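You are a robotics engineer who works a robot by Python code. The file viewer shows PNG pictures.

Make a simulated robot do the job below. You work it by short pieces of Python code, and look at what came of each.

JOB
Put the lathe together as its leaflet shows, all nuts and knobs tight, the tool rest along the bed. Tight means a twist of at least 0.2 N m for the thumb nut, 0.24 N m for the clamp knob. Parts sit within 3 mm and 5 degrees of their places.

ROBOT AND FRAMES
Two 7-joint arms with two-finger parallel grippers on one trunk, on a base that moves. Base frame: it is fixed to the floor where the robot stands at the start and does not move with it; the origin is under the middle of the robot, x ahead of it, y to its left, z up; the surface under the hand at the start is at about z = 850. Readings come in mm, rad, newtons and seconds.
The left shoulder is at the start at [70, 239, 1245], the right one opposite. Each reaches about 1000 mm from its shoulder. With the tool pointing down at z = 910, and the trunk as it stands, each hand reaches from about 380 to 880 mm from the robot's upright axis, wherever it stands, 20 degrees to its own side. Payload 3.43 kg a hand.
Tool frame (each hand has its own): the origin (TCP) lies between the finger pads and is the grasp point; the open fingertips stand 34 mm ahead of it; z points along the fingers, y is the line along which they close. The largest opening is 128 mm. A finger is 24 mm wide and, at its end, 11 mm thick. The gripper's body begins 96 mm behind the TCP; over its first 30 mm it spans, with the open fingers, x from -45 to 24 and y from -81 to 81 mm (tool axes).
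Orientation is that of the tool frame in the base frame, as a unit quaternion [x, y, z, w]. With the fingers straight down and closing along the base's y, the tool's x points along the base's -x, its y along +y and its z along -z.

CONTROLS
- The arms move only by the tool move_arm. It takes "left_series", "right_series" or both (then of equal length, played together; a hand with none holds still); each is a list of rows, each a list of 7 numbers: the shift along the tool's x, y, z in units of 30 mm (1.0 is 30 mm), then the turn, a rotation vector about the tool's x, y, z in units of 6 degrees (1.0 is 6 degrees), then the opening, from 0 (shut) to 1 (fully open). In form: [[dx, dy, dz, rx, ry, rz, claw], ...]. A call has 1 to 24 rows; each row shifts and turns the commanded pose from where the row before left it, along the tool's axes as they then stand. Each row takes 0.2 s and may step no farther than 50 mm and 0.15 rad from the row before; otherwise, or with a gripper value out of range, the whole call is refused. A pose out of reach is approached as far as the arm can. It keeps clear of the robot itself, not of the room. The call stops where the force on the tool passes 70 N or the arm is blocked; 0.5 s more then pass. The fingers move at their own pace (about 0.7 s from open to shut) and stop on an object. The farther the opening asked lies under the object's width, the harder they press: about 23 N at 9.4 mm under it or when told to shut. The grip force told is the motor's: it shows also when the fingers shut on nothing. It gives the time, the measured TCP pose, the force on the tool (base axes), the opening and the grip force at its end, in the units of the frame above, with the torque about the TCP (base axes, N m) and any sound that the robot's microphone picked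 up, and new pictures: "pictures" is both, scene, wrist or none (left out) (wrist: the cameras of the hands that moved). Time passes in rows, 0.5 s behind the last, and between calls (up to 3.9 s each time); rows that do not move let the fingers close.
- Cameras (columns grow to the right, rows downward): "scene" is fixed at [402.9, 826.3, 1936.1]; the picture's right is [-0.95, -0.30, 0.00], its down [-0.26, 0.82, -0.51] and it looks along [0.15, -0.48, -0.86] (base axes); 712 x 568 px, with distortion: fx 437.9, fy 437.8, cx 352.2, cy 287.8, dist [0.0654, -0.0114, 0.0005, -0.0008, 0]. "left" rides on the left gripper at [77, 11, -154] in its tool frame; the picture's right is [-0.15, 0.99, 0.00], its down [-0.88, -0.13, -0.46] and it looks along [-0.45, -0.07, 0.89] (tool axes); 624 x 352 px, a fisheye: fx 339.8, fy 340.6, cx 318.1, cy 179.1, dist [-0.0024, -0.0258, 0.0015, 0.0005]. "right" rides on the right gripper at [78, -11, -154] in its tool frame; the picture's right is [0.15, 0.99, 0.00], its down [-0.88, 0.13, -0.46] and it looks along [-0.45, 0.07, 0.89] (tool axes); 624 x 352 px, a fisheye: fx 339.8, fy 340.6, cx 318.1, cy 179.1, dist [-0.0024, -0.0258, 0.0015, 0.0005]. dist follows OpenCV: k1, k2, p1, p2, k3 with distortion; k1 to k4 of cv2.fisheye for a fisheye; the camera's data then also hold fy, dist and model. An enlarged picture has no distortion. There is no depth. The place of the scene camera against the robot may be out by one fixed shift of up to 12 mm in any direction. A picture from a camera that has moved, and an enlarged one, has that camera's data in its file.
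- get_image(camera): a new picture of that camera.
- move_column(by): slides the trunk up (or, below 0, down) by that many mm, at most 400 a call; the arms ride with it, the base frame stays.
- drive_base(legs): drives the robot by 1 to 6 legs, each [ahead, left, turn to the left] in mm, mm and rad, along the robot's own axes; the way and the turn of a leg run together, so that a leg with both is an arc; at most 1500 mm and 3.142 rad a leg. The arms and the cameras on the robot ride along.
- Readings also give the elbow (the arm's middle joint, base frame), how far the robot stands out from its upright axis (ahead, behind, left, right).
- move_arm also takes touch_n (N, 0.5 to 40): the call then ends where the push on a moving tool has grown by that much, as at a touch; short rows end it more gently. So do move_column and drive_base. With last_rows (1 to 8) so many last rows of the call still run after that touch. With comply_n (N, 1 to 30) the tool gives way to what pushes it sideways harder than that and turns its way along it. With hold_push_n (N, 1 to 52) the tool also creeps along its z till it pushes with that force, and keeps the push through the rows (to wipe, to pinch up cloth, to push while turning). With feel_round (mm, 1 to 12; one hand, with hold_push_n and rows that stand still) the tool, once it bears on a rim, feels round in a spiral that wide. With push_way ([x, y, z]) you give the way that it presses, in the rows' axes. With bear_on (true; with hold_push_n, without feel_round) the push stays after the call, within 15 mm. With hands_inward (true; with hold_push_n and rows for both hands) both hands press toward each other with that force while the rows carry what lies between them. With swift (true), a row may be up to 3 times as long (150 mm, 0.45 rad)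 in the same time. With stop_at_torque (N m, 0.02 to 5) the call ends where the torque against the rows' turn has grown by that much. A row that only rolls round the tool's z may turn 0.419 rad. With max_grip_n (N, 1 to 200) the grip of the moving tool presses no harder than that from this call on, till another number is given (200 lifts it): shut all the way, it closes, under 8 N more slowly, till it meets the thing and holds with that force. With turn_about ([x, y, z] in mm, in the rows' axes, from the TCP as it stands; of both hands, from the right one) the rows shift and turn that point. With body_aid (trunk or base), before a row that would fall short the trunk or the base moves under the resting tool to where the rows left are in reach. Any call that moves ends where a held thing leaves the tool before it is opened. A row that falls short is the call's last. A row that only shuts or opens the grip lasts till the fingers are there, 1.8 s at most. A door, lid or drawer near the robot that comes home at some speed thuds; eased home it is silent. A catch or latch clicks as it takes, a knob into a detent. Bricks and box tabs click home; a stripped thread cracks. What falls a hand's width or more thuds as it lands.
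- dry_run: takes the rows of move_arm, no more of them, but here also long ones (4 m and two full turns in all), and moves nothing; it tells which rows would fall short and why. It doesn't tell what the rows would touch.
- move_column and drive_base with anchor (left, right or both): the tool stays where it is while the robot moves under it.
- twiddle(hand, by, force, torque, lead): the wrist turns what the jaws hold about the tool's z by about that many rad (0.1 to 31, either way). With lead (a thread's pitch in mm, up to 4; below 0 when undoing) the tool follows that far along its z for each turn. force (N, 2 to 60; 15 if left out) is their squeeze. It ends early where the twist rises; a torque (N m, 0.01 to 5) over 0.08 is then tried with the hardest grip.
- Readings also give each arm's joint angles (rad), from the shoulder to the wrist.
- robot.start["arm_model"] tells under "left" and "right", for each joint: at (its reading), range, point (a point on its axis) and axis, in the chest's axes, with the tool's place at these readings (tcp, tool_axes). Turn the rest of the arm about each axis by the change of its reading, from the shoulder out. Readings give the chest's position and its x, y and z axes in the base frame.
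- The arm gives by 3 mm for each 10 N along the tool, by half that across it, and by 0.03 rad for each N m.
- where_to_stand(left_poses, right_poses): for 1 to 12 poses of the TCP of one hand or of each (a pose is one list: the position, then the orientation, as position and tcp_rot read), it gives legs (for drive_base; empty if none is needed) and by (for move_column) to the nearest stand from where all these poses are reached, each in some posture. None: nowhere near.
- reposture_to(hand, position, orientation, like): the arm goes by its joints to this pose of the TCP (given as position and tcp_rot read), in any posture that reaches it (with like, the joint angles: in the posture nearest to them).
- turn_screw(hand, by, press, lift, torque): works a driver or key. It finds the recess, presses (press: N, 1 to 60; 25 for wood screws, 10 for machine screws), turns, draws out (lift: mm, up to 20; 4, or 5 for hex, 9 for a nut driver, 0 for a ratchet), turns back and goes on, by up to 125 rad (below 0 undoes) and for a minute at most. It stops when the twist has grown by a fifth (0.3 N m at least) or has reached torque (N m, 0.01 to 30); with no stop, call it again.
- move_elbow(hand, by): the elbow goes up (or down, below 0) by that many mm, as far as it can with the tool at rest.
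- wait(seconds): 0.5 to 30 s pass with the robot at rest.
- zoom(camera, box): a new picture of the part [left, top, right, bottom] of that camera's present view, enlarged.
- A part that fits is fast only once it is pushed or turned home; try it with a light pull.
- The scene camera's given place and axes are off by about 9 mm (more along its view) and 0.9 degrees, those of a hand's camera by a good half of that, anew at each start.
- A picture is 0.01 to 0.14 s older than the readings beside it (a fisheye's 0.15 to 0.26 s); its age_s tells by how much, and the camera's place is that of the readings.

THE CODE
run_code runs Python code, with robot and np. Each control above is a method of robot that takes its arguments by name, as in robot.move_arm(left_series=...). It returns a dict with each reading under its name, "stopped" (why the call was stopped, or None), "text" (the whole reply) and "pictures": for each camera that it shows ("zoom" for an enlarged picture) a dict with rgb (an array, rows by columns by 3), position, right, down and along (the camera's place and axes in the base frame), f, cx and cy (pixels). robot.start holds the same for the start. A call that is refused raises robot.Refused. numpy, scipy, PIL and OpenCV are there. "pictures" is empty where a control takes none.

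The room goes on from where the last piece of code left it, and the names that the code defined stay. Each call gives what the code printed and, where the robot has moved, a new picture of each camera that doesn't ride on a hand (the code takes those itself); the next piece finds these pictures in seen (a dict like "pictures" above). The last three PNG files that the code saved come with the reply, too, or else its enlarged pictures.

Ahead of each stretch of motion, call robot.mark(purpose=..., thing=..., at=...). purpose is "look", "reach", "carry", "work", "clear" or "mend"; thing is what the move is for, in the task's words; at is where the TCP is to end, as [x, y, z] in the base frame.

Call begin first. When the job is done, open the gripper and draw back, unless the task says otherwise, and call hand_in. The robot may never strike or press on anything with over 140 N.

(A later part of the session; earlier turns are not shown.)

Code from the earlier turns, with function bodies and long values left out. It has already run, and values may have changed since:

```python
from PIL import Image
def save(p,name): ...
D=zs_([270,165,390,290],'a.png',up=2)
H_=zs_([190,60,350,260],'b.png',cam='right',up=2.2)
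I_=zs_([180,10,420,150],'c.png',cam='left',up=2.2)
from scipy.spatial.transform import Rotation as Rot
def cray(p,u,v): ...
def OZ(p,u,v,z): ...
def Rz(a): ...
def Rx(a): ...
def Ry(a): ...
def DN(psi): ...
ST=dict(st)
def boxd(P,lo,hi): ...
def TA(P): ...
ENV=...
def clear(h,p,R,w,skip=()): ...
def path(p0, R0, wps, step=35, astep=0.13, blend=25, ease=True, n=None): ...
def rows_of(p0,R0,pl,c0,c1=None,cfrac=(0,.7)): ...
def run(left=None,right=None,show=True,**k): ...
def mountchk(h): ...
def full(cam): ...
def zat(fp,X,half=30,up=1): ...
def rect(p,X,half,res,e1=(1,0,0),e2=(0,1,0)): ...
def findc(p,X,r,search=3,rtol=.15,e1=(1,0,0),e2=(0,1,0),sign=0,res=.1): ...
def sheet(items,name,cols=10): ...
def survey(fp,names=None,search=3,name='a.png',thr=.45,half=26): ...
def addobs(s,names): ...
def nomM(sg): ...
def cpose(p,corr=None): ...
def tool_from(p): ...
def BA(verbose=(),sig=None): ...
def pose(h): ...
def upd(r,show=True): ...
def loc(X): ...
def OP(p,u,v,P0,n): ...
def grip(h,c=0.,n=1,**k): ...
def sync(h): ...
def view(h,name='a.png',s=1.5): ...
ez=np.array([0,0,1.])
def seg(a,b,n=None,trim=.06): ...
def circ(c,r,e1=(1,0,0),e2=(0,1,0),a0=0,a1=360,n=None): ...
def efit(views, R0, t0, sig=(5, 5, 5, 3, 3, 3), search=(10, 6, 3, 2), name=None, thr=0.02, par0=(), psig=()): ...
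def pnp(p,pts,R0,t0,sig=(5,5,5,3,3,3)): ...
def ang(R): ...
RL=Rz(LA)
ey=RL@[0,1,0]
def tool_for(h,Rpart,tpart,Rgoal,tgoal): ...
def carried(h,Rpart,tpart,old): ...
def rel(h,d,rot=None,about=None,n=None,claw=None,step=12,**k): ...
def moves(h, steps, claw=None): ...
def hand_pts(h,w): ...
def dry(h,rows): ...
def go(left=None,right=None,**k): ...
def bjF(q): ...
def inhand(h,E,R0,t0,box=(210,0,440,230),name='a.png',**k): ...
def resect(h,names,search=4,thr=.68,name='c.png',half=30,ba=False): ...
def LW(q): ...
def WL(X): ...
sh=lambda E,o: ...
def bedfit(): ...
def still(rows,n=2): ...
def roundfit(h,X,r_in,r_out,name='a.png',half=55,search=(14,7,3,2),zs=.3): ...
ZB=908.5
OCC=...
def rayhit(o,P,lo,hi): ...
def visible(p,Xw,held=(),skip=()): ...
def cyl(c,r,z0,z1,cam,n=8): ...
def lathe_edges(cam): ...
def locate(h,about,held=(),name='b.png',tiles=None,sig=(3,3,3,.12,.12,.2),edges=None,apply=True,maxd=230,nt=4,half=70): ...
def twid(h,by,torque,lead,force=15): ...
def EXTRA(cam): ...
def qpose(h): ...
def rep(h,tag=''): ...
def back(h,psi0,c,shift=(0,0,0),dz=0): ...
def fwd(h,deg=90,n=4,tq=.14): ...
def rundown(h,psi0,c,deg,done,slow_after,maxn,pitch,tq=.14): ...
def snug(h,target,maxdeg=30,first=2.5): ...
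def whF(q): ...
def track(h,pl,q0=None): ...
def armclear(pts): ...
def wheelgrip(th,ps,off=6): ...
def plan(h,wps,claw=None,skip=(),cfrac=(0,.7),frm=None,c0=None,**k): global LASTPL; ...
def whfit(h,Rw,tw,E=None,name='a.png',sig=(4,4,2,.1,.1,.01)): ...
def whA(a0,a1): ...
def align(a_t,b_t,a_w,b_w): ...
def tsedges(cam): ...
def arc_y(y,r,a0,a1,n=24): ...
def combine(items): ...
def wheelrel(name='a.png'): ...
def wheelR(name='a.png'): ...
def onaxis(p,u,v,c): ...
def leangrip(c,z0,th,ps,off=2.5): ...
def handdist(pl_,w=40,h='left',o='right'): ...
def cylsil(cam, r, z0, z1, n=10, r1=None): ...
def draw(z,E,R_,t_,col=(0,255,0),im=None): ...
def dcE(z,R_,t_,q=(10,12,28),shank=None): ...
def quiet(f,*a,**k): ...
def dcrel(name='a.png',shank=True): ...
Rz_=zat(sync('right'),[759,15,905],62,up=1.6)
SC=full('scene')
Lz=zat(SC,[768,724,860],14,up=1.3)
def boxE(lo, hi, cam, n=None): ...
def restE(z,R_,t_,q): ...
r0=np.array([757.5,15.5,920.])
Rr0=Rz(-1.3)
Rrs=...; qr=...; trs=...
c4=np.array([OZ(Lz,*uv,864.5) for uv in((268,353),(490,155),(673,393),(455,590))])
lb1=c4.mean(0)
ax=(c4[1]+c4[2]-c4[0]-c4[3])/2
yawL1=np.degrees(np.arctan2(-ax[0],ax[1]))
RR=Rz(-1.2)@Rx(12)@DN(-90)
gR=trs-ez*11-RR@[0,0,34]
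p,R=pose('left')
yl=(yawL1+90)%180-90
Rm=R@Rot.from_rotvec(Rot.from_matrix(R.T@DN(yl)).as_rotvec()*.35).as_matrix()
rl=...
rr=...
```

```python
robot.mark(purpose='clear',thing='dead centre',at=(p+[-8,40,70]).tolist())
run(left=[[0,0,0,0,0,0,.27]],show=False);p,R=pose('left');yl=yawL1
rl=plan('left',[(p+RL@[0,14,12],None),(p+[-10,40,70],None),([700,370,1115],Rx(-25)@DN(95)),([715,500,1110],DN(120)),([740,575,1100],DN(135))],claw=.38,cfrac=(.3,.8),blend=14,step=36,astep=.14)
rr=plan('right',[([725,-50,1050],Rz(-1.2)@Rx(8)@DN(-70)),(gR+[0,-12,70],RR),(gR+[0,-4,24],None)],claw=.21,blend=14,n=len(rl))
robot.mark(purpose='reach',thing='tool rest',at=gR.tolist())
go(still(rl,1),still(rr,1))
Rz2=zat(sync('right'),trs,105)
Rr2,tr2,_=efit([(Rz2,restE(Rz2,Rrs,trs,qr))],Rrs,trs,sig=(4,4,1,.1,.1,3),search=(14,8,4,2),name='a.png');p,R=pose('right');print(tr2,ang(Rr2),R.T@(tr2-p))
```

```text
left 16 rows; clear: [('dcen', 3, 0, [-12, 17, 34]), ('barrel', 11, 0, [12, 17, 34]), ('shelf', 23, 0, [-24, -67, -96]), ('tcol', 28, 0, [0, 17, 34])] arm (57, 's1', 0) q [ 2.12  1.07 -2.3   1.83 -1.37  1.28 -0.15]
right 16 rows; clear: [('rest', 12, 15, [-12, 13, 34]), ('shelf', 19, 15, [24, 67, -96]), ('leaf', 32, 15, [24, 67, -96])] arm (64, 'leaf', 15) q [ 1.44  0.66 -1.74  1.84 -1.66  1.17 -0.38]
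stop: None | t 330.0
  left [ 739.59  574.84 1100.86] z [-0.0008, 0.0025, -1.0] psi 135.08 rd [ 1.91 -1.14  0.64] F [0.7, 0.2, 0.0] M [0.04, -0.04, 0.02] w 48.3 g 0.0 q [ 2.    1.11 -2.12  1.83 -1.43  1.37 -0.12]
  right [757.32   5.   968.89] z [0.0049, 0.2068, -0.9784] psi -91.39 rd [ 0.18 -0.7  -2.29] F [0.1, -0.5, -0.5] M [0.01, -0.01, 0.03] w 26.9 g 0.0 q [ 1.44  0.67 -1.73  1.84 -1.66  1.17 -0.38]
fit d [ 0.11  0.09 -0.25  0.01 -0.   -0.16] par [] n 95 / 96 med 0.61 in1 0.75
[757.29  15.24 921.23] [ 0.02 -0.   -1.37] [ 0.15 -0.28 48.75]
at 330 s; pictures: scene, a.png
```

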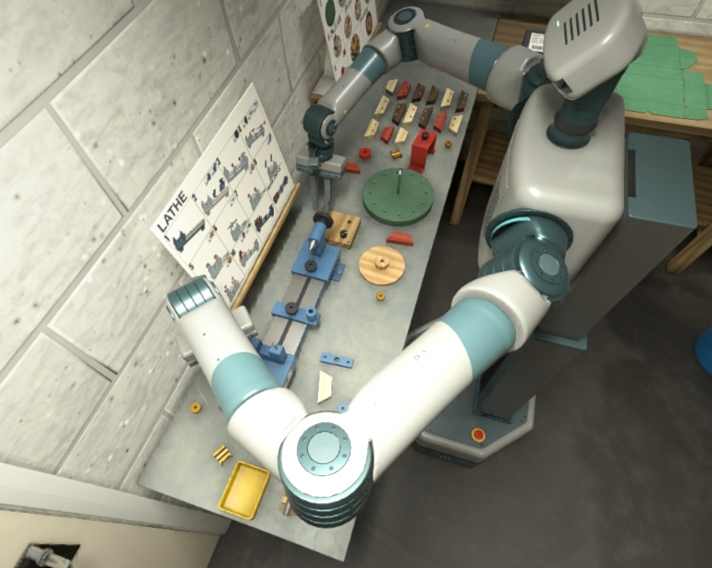

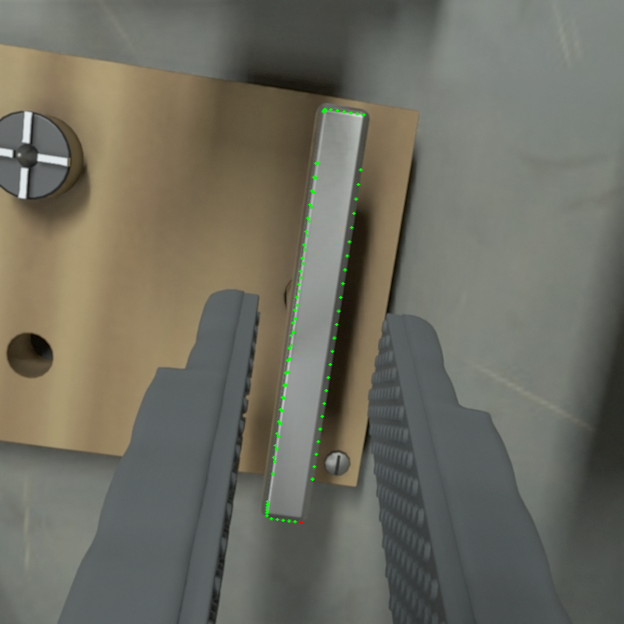

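```python
p,R=pose('right');g=tr2-R@[0,0,23]
go(right=plan('right',[(g,None)],step=9,skip=['rest']),touch_n=6,show=False)
grip('right',n=2);old=pose('right');Rz3=zat(sync('right'),trs,115)
Rr3,tr3,_=efit([(Rz3,restE(Rz3,Rr2,tr2,qr))],Rr2,tr2,sig=(4,4,1,.1,.1,3),search=(14,8,4,2),name='a.png');p,R=old;print(tr3,ang(Rr3),R.T@(tr3-p))
ENV.pop('rest')
rr=plan('right',[(p+ez*36,None),(p+[-45,0,85],None),([655,55,1050],None)],blend=8,step=22)
robot.mark(purpose='carry',thing='tool rest',at=[666,350,1030])
go(right=still(rr,1))
Rr3,tr3=carried('right',Rr3,tr3,old)
SC=full('scene');z=zat(SC,tr3-ez*30,28);save(z,'b.png')
```

```text
right 5 rows; clear: [('shelf', 10, 4, [24, 45, -96]), ('leaf', 27, 4, [24, 67, -96]), ('block', 32, 4, [-12, 25, 34])] arm (56, 'leaf', 4) q [ 1.4   0.65 -1.74  1.81 -1.69  1.14 -0.38]
stop: None | t 332.5
  right [759.5    9.99 942.91] z [0.0038, 0.2061, -0.9785] psi -91.34 rd [-0.6  -1.89  0.19] F [-0.1, 0.1, 0.2] M [-0.02, 0.02, 0.0] w 11.6 g 22.7 q [ 1.4   0.65 -1.74  1.8  -1.7   1.14 -0.38]
   left_mean force: [0.02, 0.16, 0.04] / right_mean force: [-0.3, -0.05, -0.15]
fit d [ 2.21  0.07 -0.62  0.01 -0.01 -1.16] par [] n 71 / 96 med 0.60 in1 0.72
[759.5   15.26 920.61] [ 0.03 -0.01 -2.53] [ 0.56 -0.1  22.91]
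right 10 rows; clear: [('shelf', 10, 0, [24, 67, -96]), ('wheel', 26, 9, [12, 17, 34]), ('leaf', 26, 0, [24, 67, -96]), ('tshaft', 40, 7, [12, 17, 34])] arm (56, 'leaf', 0) q [ 1.55  0.64 -1.68  2.19 -1.66  1.27  0.01]
stop: None | t 335.0
  right [ 653.05   53.57 1050.67] z [0.0039, 0.2048, -0.9788] psi -91.32 rd [ 0.45  1.43 -0.77] F [0.5, -0.4, -2.1] M [0.0, 0.02, 0.02] w 11.6 g 23.2 q [ 1.55  0.64 -1.69  2.2  -1.66  1.27  0.01]
at 335 s; pictures: scene, a.png, b.png
```

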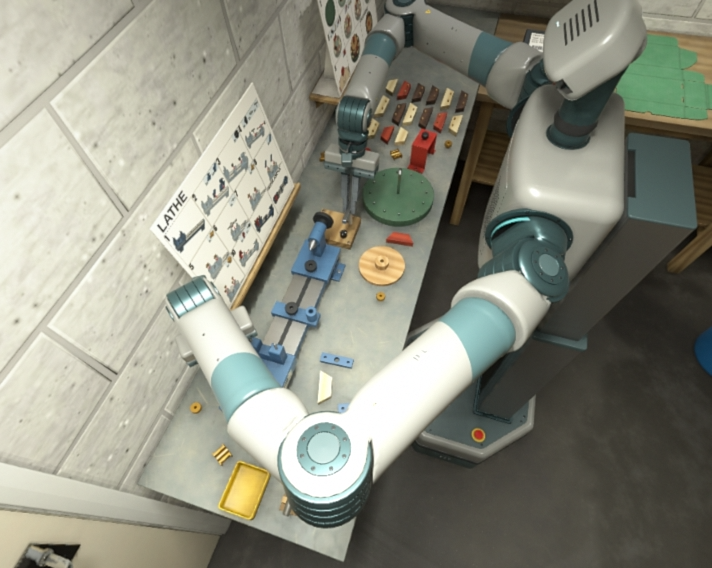

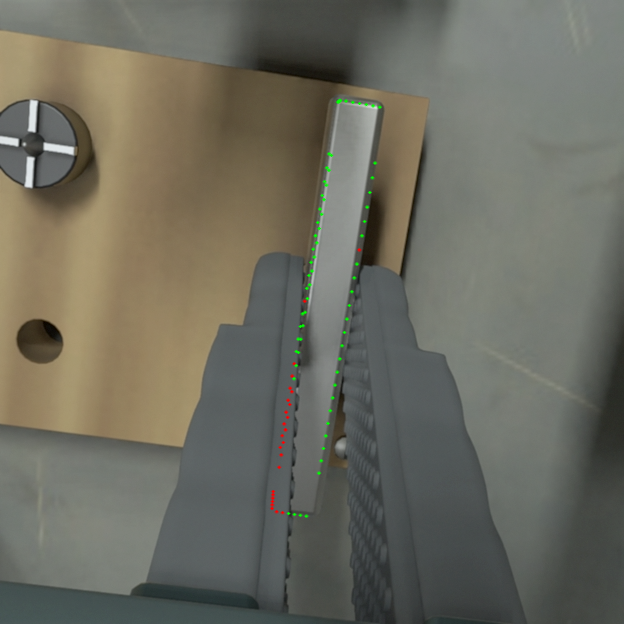

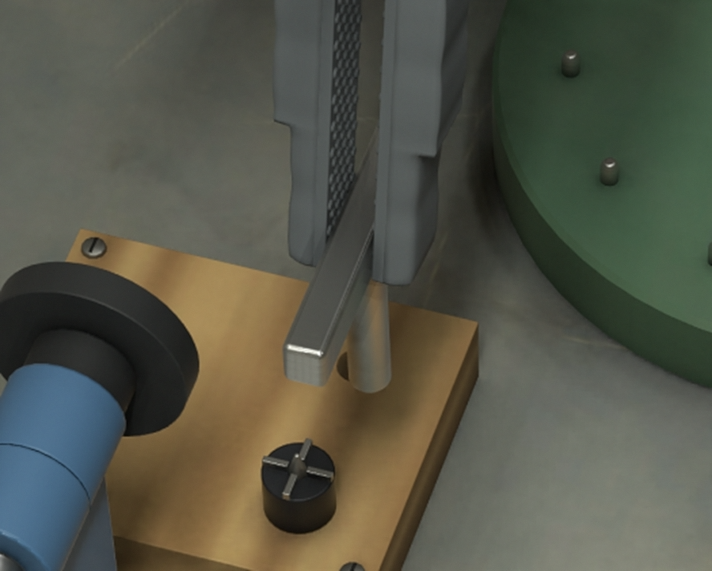

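```python
t,d=cray(z,371,380);k=((tr3[:2]-t[:2])@d[:2])/(d[:2]@d[:2]);print('post end',t+d*k-tr3)
p,R=pose('right');Rr_t=R.T@Rz(-1.3);r_t=R.T@(tr3-p);print(r_t)
robot.mark(purpose='carry',thing='tool rest',at=(p+[-10,150,35]).tolist())
upd(robot.move_column(by=35),False)
upd(robot.drive_base(legs=[[-10,150,0]]));print(ST['robot x, y, heading'],ST['chest position'],ST['left_elbow'],ST['right_elbow'])
view('left')
```

```text
post end [ -0.35  -0.12 -70.  ]
[ 0.56 -0.1  22.91]
stop: None | t 337.9
  left [ 731.65  729.05 1135.4 ] z [0.0006, 0.0008, -1.0] psi 135.12 rd [ 0.45 -1.05  1.4 ] F [0.2, 0.1, -0.8] M [-0.05, -0.01, 0.0] w 48.3 g 0.2 q [ 2.    1.11 -2.11  1.83 -1.43  1.38 -0.12]
  right [ 641.96  208.08 1085.81] z [0.003, 0.2037, -0.979] psi -91.34 rd [ 1.14 -0.08 -1.21] F [0.5, 0.5, -1.1] M [0.0, -0.02, 0.01] w 11.6 g 23.0 q [ 1.56  0.64 -1.69  2.2  -1.66  1.27  0.01]
[170.9, 290.6, -0.002] [175.4, 295.9, 1362.1] [446.1, 904.2, 1435.2] [600.2, -176.8, 1352.5]
at 338 s; pictures: scene, a.png
```

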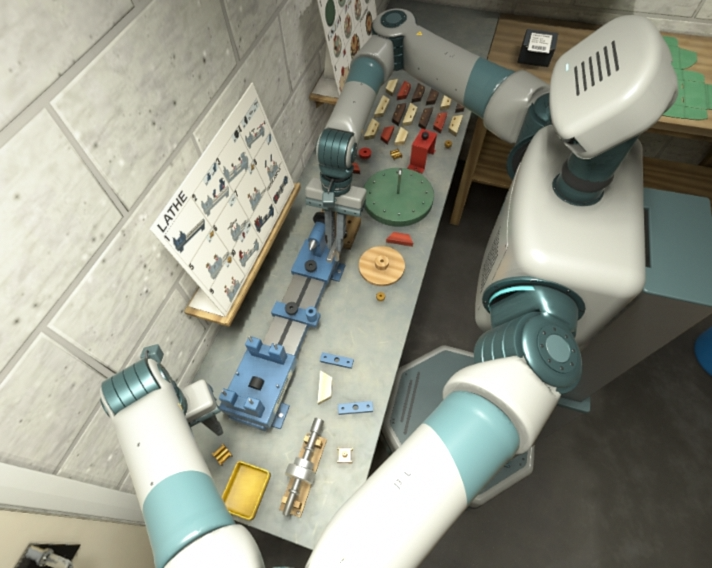

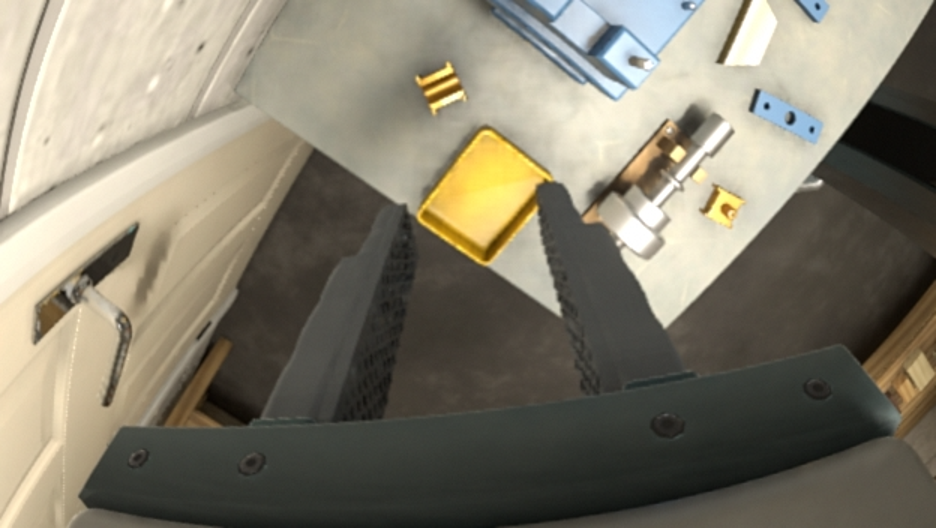

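```python
SOCK=np.array([-56,140.4,959.6]);p,R=pose('right')
Rp=RL@Rr_t.T;pp=LW(SOCK+[0,0,70+5])-Rp@r_t
rr=plan('right',[(pp+[-3,-20,22],Rp),(pp+ez*10,None),(pp,None)],blend=10,step=28)
go(right=still(rr,1))
def restrel(name='a.png',post=True):
    p,R=pose('right');Rr,tr=R@Rr_t,p+R@r_t;SC=full('scene')
    zs=zat(SC,LW(SOCK)+ez*20,20);zr=zat(sync('right'),tr-ez*20,100)
    Es=[circ((0,0,0),13.4,a0=20,a1=220,n=30),circ((0,0,0),6.43,a0=20,a1=220,n=20)]+cylsil(RL.T@(cpose(zs)[1]-LW(SOCK)),14,-30,-3)
    _,sS,_=quiet(efit,[(zs,Es)],RL,LW(SOCK),sig=(3,3,.5,.1,.1,.1),search=(10,4,2))
    cam=Rr.T@(cpose(zs)[1]-tr);a=np.degrees(np.arctan2(cam[1],cam[0]))
    Ep=cylsil(cam,5.95,-66 if post else -30,-22,16)+([circ((0,0,-69.5),5.7,a0=a-60,a1=a+60,n=12)] if post else [])
    _,pS,_=quiet(efit,[(zs,Ep)],Rr,tr,sig=(3,3,3,.3,.3,.01),search=(10,4,2),thr=.01)
    Er=[circ((0,0,0),13.4,a0=20,a1=60,n=12),circ((0,0,0),13.4,a0=125,a1=170,n=12),seg((-15.5,17.9,-36.3),(-9,17.9,-36.3),5),seg((12,17.9,-36.3),(100,17.9,-36.3)),seg((-15.5,2,-36.3),(-15.5,17,-36.3)),seg((11,40,ZB-959.6),(11,70,ZB-959.6)),seg((50,25,ZB-959.6),(50,80,ZB-959.6)),seg((62,25,ZB-959.6),(62,80,ZB-959.6))]
    _,sR,_=quiet(efit,[(zr,Er)],RL,LW(SOCK),sig=(3,3,2,.1,.1,.2),search=(10,4,2))
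    endR=tr+Rr@[0,0,-70];endS=pS+Rr@[0,0,-70]
    print('end - socket: hand',RL.T@(endR-sR),'scene',RL.T@(endS-sS),'both',combine([(zr,endR,endR-sR),(zs,endS,endS-sS)]),'tilt',ang(RL.T@Rr))
    Image.fromarray(np.hstack([draw(zs,Ep,Rr,pS,(255,0,0),draw(zs,Es,RL,sS)),draw(zr,restE(zr,Rr,tr,qr),Rr,tr,(255,0,0),draw(zr,Er,RL,sR))[:571]])).save(name)
restrel()
```

```text
right 8 rows; clear: [] arm (136, 'leaf', 7) q [ 1.51  0.28 -1.69  1.93 -1.7   1.25  0.12]
stop: None | t 340.5
  right [ 667.84  351.13 1056.87] z [0.0037, 0.2047, -0.9788] psi -91.45 rd [-0.44 -0.73 -1.77] F [0.6, -0.1, -2.9] M [-0.03, 0.0, -0.04] w 11.6 g 23.5 q [ 1.51  0.28 -1.69  1.93 -1.7   1.25  0.11]
end - socket: hand [ 0.23 -2.64  5.45] scene [ 1.04 -2.66  5.39] both [ 0.53 -2.45  6.04] tilt [-0.01  0.04 -0.08]
at 341 s; pictures: scene, a.png
```

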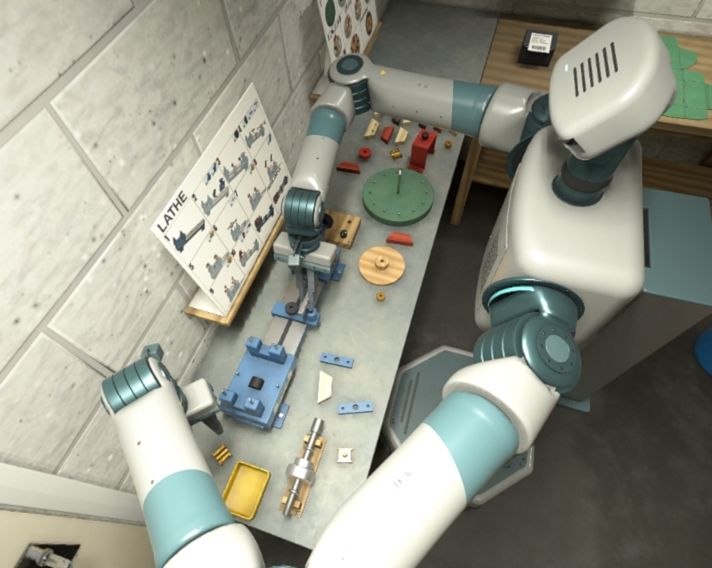

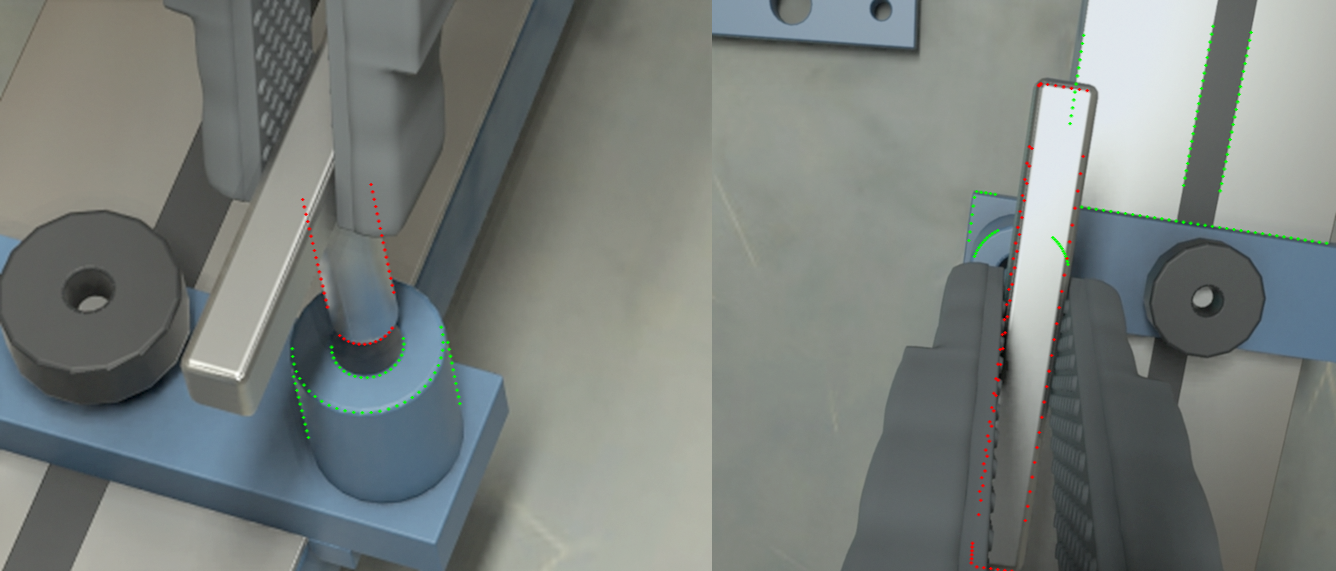

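```python
run(right=still(moves('right',[RL@[-.5,1.8,-1.5],RL@[-.1,.5,-1.5]]),1),show=False)
restrel()
```

```text
end - socket: hand [-0.32 -0.56  1.74] scene [0.66 0.23 2.  ] both [ 0.17 -0.15  1.99] tilt [ 0.07 -0.11 -0.04]
at 341 s; pictures: scene, a.png
```

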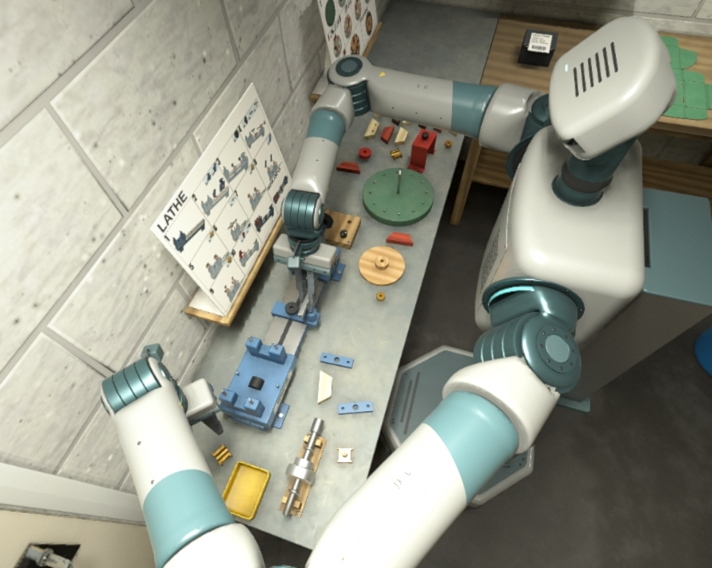

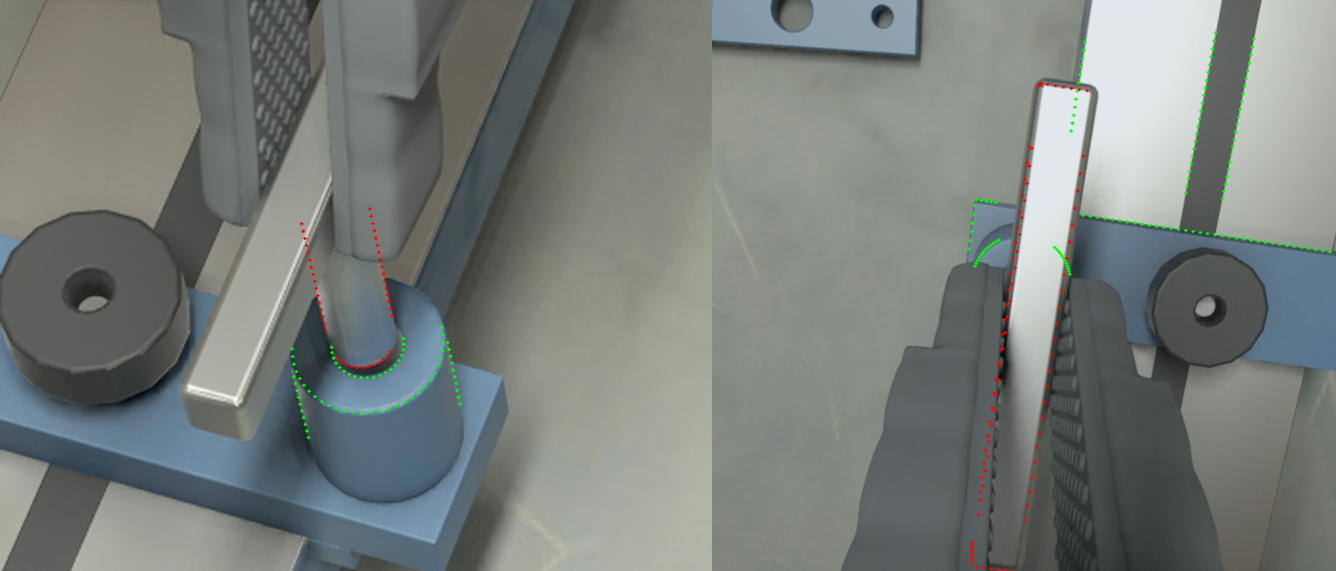

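```python
robot.mark(purpose='work',thing='tool rest',at=(pose('right')[0]-ez*38).tolist())
run(right=moves('right',[-ez*2]*3+[-ez*4.5]*7+[-ez*2.5]*3),touch_n=7)
restrel(post=False)
```

```text
stop: stopped in row 5 (right hand): the force on the tool changed by as much as was asked; the commanded pose now lies on the row's line, as far along as the tool got | t 342.9
  right [ 668.73  354.51 1046.57] z [0.0054, 0.1986, -0.9801] psi -91.38 rd [-1.23 -1.41 -1.37] F [-0.2, -2.6, -1.3] M [-0.18, -0.04, 0.02] w 11.6 g 22.7 q [ 1.49  0.27 -1.7   1.92 -1.72  1.25  0.12]
end - socket: hand [ 0.02 -1.07 -5.42] scene [ 0.12 -0.8  -5.41] both [ 0.1  -0.99 -5.58] tilt [-0.36 -0.08 -0.01]
at 343 s; pictures: scene, a.png
```

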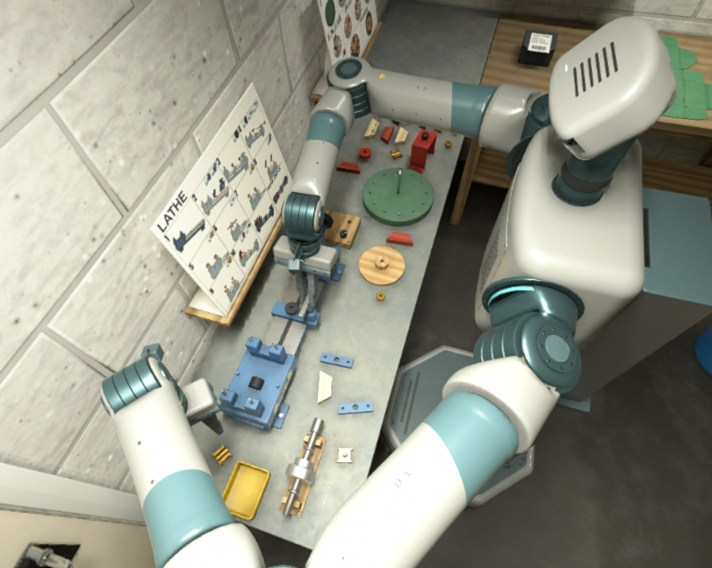

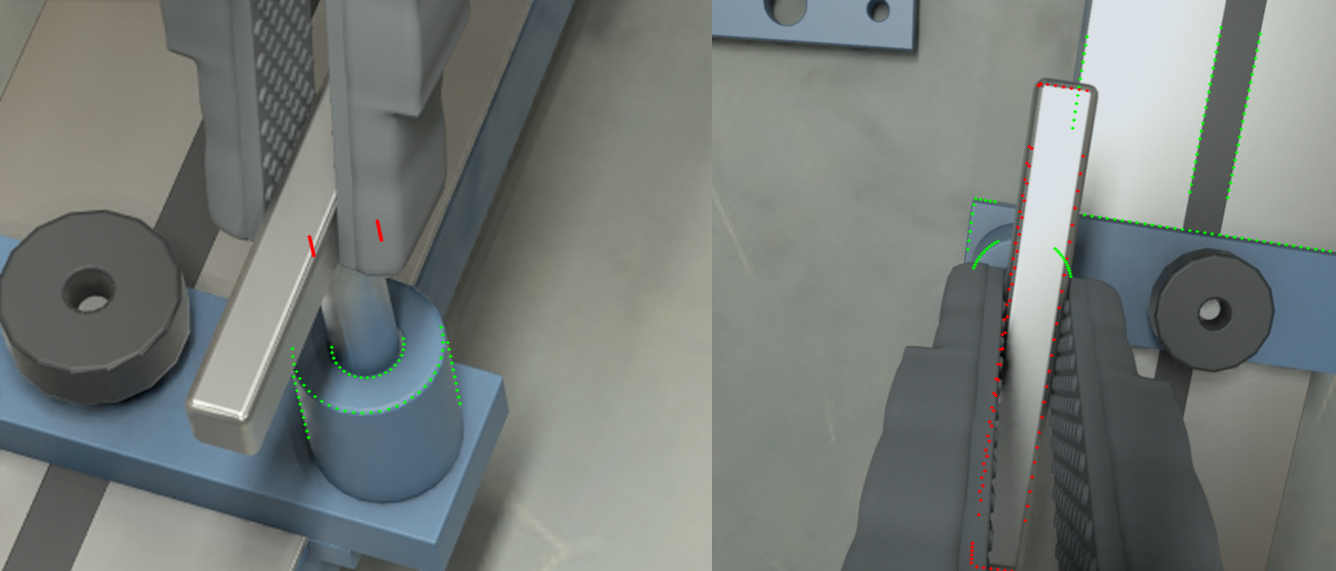

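```python
run(right=moves('right',[RL@[0,-1.3,-1]]+[-ez*3]+[-ez*4.5]*5+[-ez*2.5]*4),touch_n=9)
restrel(post=False)
```

```text
stop: None | t 345.4
  right [ 667.5   353.92 1011.64] z [0.0024, 0.2028, -0.9792] psi -91.39 rd [ 0.4  -1.42  0.96] F [-0.6, -3.8, 3.1] M [-0.15, 0.04, 0.01] w 11.6 g 23.2 q [ 1.44  0.26 -1.73  1.89 -1.78  1.23  0.11]
end - socket: hand [  0.05  -1.5  -37.31] scene [ -0.7   -0.56 -40.25] both [ -0.02  -1.7  -41.56] tilt [-0.12  0.1  -0.02]
at 345 s; pictures: scene, a.png
```

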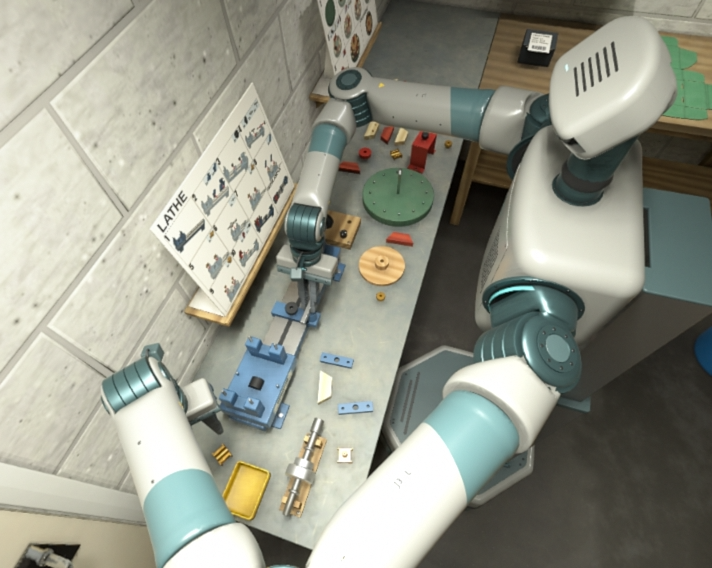

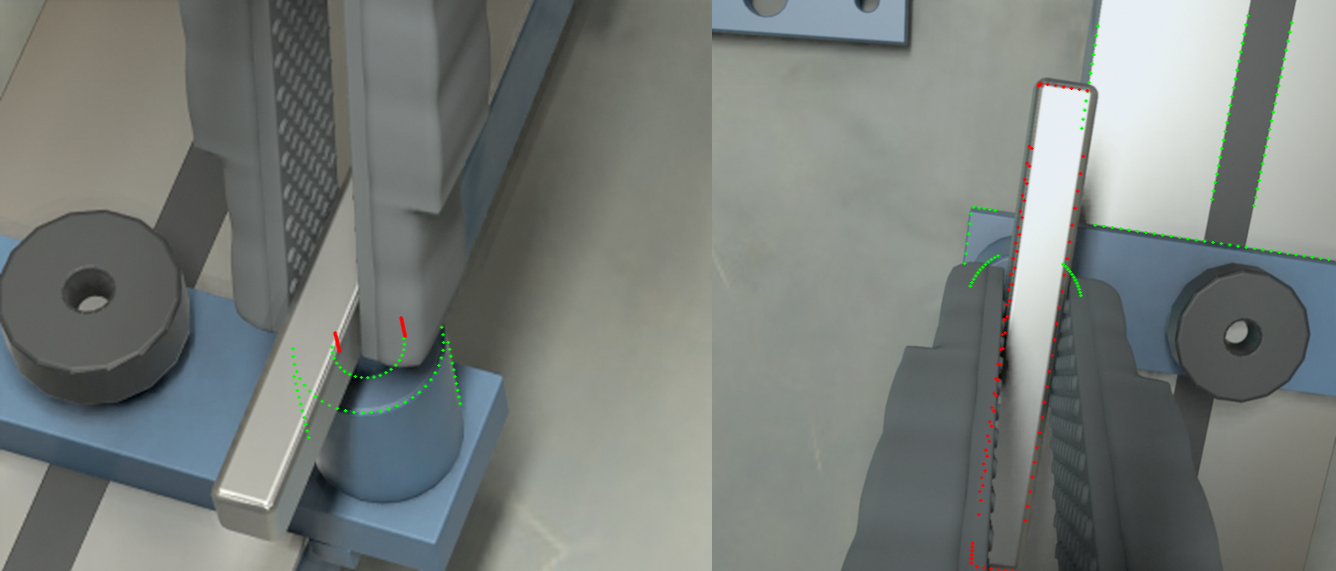

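```python
z0=pose('right')[0][2]
run(right=still(moves('right',[RL@[0,-1,-1.5],-ez*1.5]),2));print(pose('right')[0][2]-z0)
restrel(post=False,name='a.png')
```

```text
stop: None | t 346.2
  right [ 667.45  353.18 1014.51] z [0.0061, 0.2066, -0.9784] psi -91.30 rd [ 0.15 -1.08 -2.01] F [0.2, -1.9, 11.7] M [-0.12, 0.01, 0.02] w 11.6 g 23.5 q [ 1.44  0.27 -1.73  1.9  -1.78  1.22  0.11]
   left_mean force: [0.18, 0.58, 0.01] / right_mean force: [0.0, -2.23, 10.55]
2.87095365318487
end - socket: hand [  0.01  -1.31 -38.12] scene [ -0.94  -1.2  -37.38] both [ -0.33  -1.47 -38.29] tilt [ 0.11 -0.13  0.07]
at 346 s; pictures: scene, a.png
```

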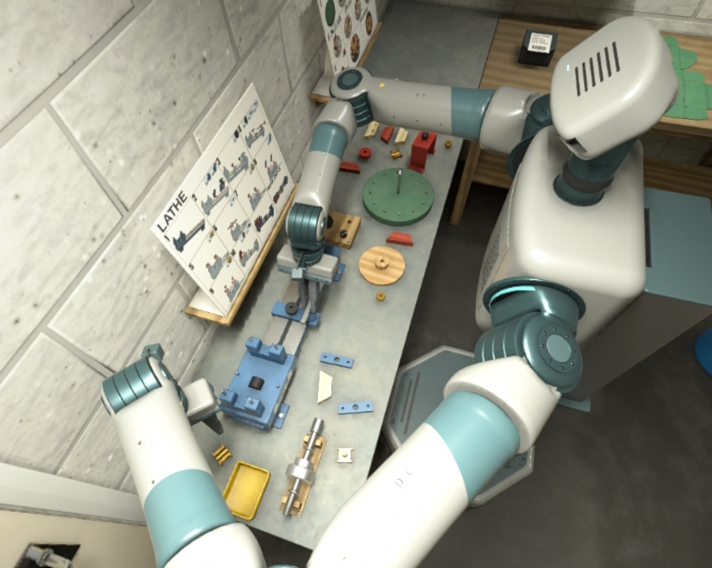

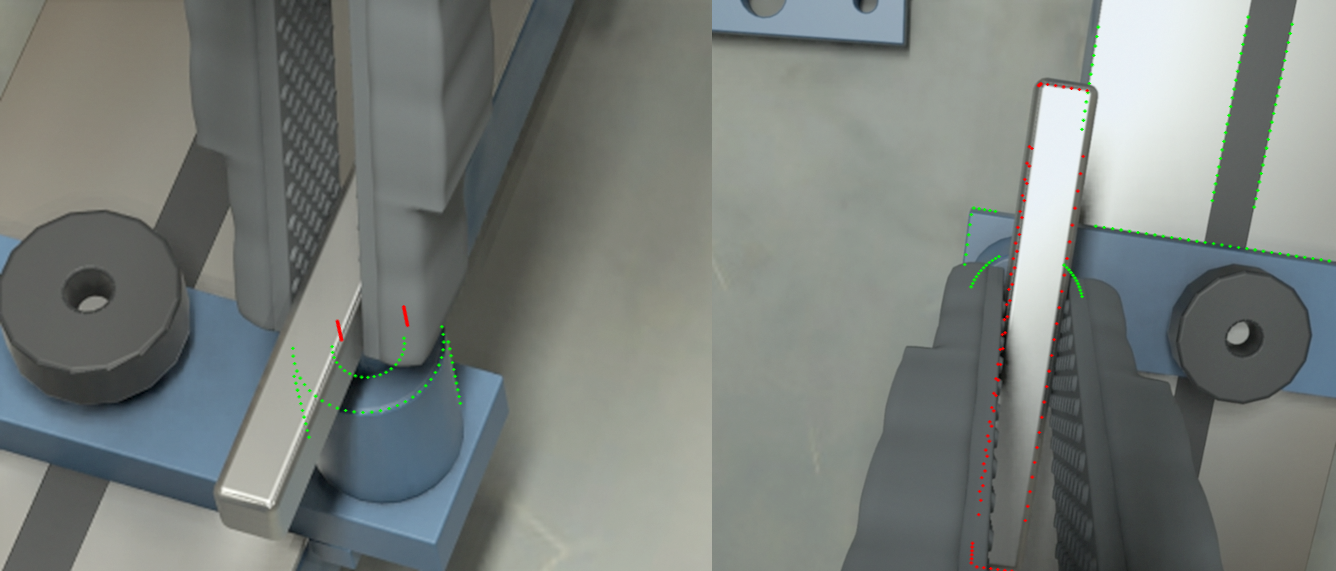

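```python
SC=full('scene');L2z=zat(SC,[616,-358,860],12,up=1.3)
def shE(z,R_,t_,q,fing=False):
    # lower shell: origin at the middle of its top face, y along the bore. q: half length, flange thickness, half width, flange half width, bore radius, height
    L,tf,wb,wf,rb,H=q;E=[]
    for sx in(1,-1):
        E+=[seg((sx*wb,-L+tf,0),(sx*wb,L-tf,0),12,.1),seg((sx*rb,-L,0),(sx*rb,L,0),14)]
        for sy in(1,-1):
            E+=[seg((sx*wf,sy*L,0),(sx*wf,sy*(L-tf),0),3,.25),seg((sx*wb,sy*(L-tf),0),(sx*wf,sy*(L-tf),0),3,.25)]
            if not fing:E.append(seg((sx*rb,sy*L,0),(sx*wf,sy*L,0),8,.1))
    return E
qs=np.array([15.3,3,14.4,18,7.5,14])
L1z=zat(sync('left'),lb1,28)
Rl1,tl1,qs=efit([(z,(lambda z:lambda q:shE(z,None,None,q))(z)) for z in(Lz,L1z)],Rz(yawL1),lb1,sig=(3,3,2,.1,.1,3),par0=qs,psig=[1]*6,search=(10,6,3,2),name='a.png');print(tl1,ang(Rl1))
c4=np.array([OZ(H_,*uv,863) for uv in((728,865),(788,946),(896,880))]);ax=c4[1]-c4[0];yawL2=np.degrees(np.arctan2(-ax[0],ax[1]));lb2=(c4[0]+c4[2])/2;print(lb2,yawL2,np.linalg.norm(ax))
Rl2,tl2,_=efit([(z,shE(z,None,None,qs)) for z in(L2z,H_)],Rz(yawL2),lb2,sig=(3,3,2,.1,.1,5),search=(12,6,3,2),name='b.png');print(tl2,ang(Rl2))
```

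```text
fit d [ 0.1   0.02 -0.42  0.    0.02 -0.07] par [14.85  2.04 13.52 17.45  8.6  14.  ] n 216 / 216 med 0.25 in1 0.99
[767.7  723.4  864.08] [ -0.02   0.01 150.72]
[ 612.84 -356.73  863.  ] -50.86183850935858 30.060509553912762
fit d [ 0.7   0.9   0.28 -0.02 -0.03 -0.11] par [] n 211 / 216 med 0.43 in1 0.88
[ 613.98 -356.7   863.28] [ -0.03  -0.03 -50.97]
at 346 s; pictures: a.png, b.png
```

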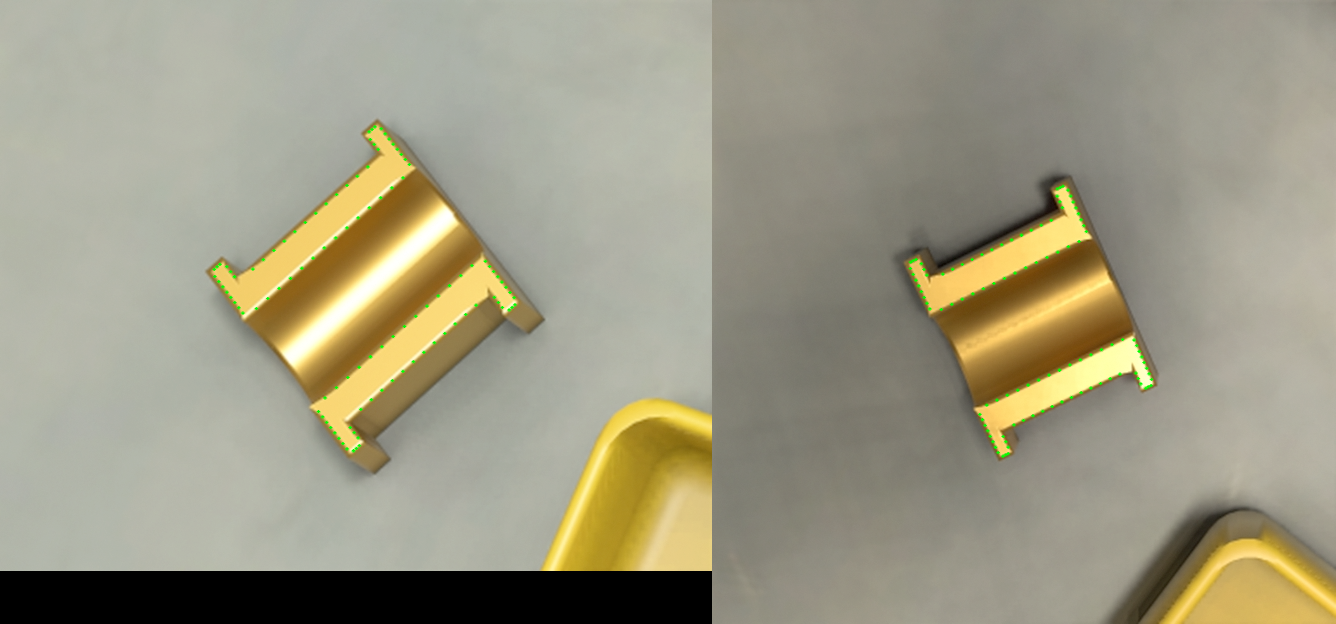

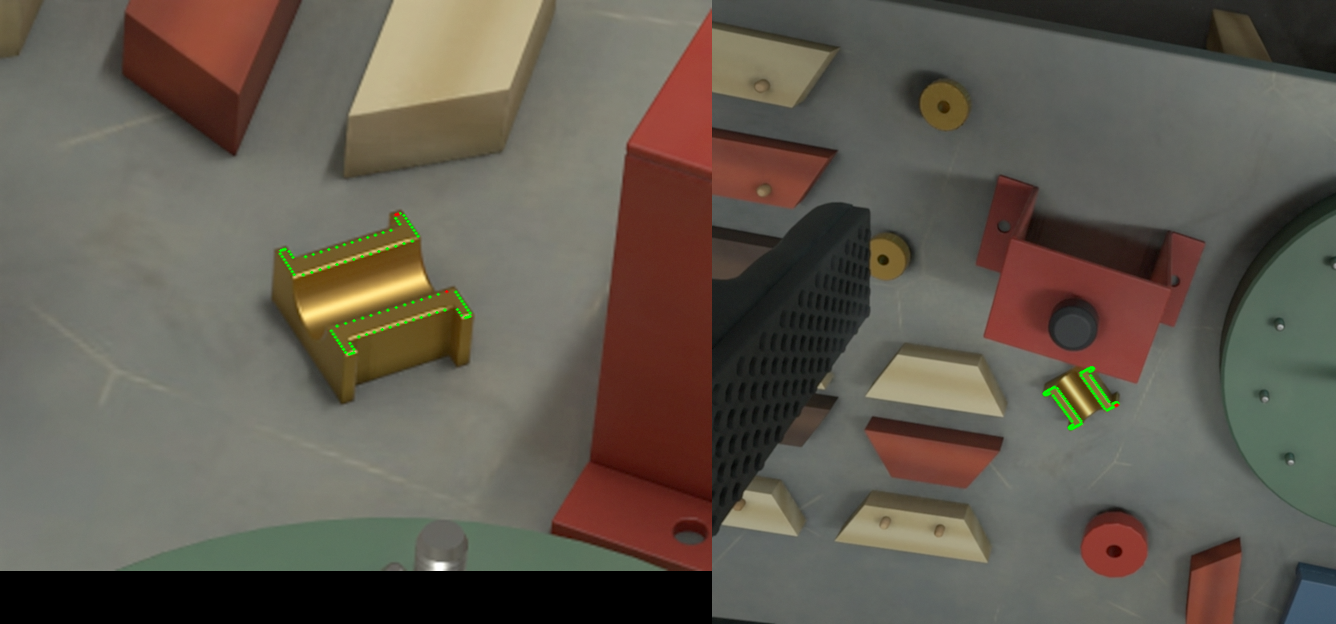

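```python
ENV['rest']=([652,323,959],[666,424,994]);OCC['rest']=([-62,90,979],[-50,191,994]);ENV['tray']=([620,735,850],[705,850,885]);ENV['blocks']=([430,-720,850],[730,-388,875])
robot.mark(purpose='clear',thing='tool rest',at=(pose('right')[0]+ez*55).tolist())
run(right=moves('right',[ez*3.5])+[[0,0,0,0,0,0,.2]],show=False);p,R=pose('right')
g1=tl1+ez*(34-12);g2=tl2+ez*(34-12);Y1=ang(Rl1)[2];Y2=ang(Rl2)[2]
rr=plan('right',[(p-R[:,2]*45,None),([640,230,1080],Rx(6)@DN(-85)),([615,-180,1065],DN(-62)),(g2+[0,12,110],DN(Y2)),(g2+ez*22,None)],claw=.36,cfrac=(.2,.6),blend=20,step=42)
rl=plan('left',[([758,730,1060],DN(Y1)),(g1+ez*70,None),(g1+ez*22,None)],claw=.36,blend=20,n=len(rr))
robot.mark(purpose='reach',thing='lower bearing shells',at=g1.tolist())
go(still(rl,1),still(rr,1))
def shfit(h,R_,t_,name='a.png',sig=(4,4,.7,.1,.1,3),fing=False,half=55):
    z=zat(sync(h),t_,half);Rr,tr,_=efit([(z,shE(z,None,None,qs,fing))],R_,t_,sig=sig,search=(22,12,6,3,2) if not fing else (10,5,3,2),name=name);p,R=pose(h);print(h,'shell',tr,ang(Rr),'in tool',R.T@(tr-p));return Rr,tr
Rl1,tl1=shfit('left',Rl1,tl1);Rl2,tl2=shfit('right',Rl2,tl2,'b.png')
```

```text
right 22 rows; clear: [('rest', 4, 0, [-12, 13, 34]), ('blocks', 14, 21, [-12, -35, 34]), ('guard', 19, 19, [13, -39, -10]), ('table', 23, 21, [-12, 23, 34])] arm (131, 'guard', 21) q [ 1.41  1.42 -2.    1.55 -1.58  0.98 -2.11]
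left 22 rows; clear: [('pedF', 18, 20, [24, 67, -96]), ('table', 24, 21, [-12, 23, 34]), ('tray', 25, 21, [-12, 23, 26]), ('s4', 27, 20, [24, 67, -128])] arm (87, 's4', 21) q [ 1.58  0.92 -2.19  1.56 -1.56  0.96  0.12]
stop: None | t 352.9
  left [768.7  725.34 907.  ] z [0.0016, 0.0026, -1.0] psi 150.89 rd [ 1.5  -1.04  1.  ] F [1.5, 0.7, 0.3] M [-0.01, -0.01, 0.02] w 47.4 g 0.1 q [ 1.57  0.92 -2.19  1.54 -1.55  0.95  0.11]
  right [ 618.24 -353.92  905.83] z [-0.0008, 0.0032, -1.0] psi -51.04 rd [ 0.06 -1.98 -0.13] F [-0.4, 0.9, 0.2] M [-0.02, 0.07, 0.02] w 45.6 g 0.1 q [ 1.4   1.41 -1.98  1.55 -1.59  0.99 -2.1 ]
fit d [ 0.11 -0.46  0.97 -0.01 -0.03 -0.47] par [] n 92 / 108 med 0.43 in1 0.83
left shell [767.82 723.85 865.05] [  0.01  -0.02 150.25] in tool [-0.05  1.85 41.94]
fit d [-0.49  1.51  0.97  0.   -0.01  0.45] par [] n 90 / 108 med 0.24 in1 0.87
right shell [ 614.84 -355.37  864.25] [ -0.03  -0.04 -50.52] in tool [ 0.89 -3.62 41.58]
at 353 s; pictures: scene, a.png, b.png
```

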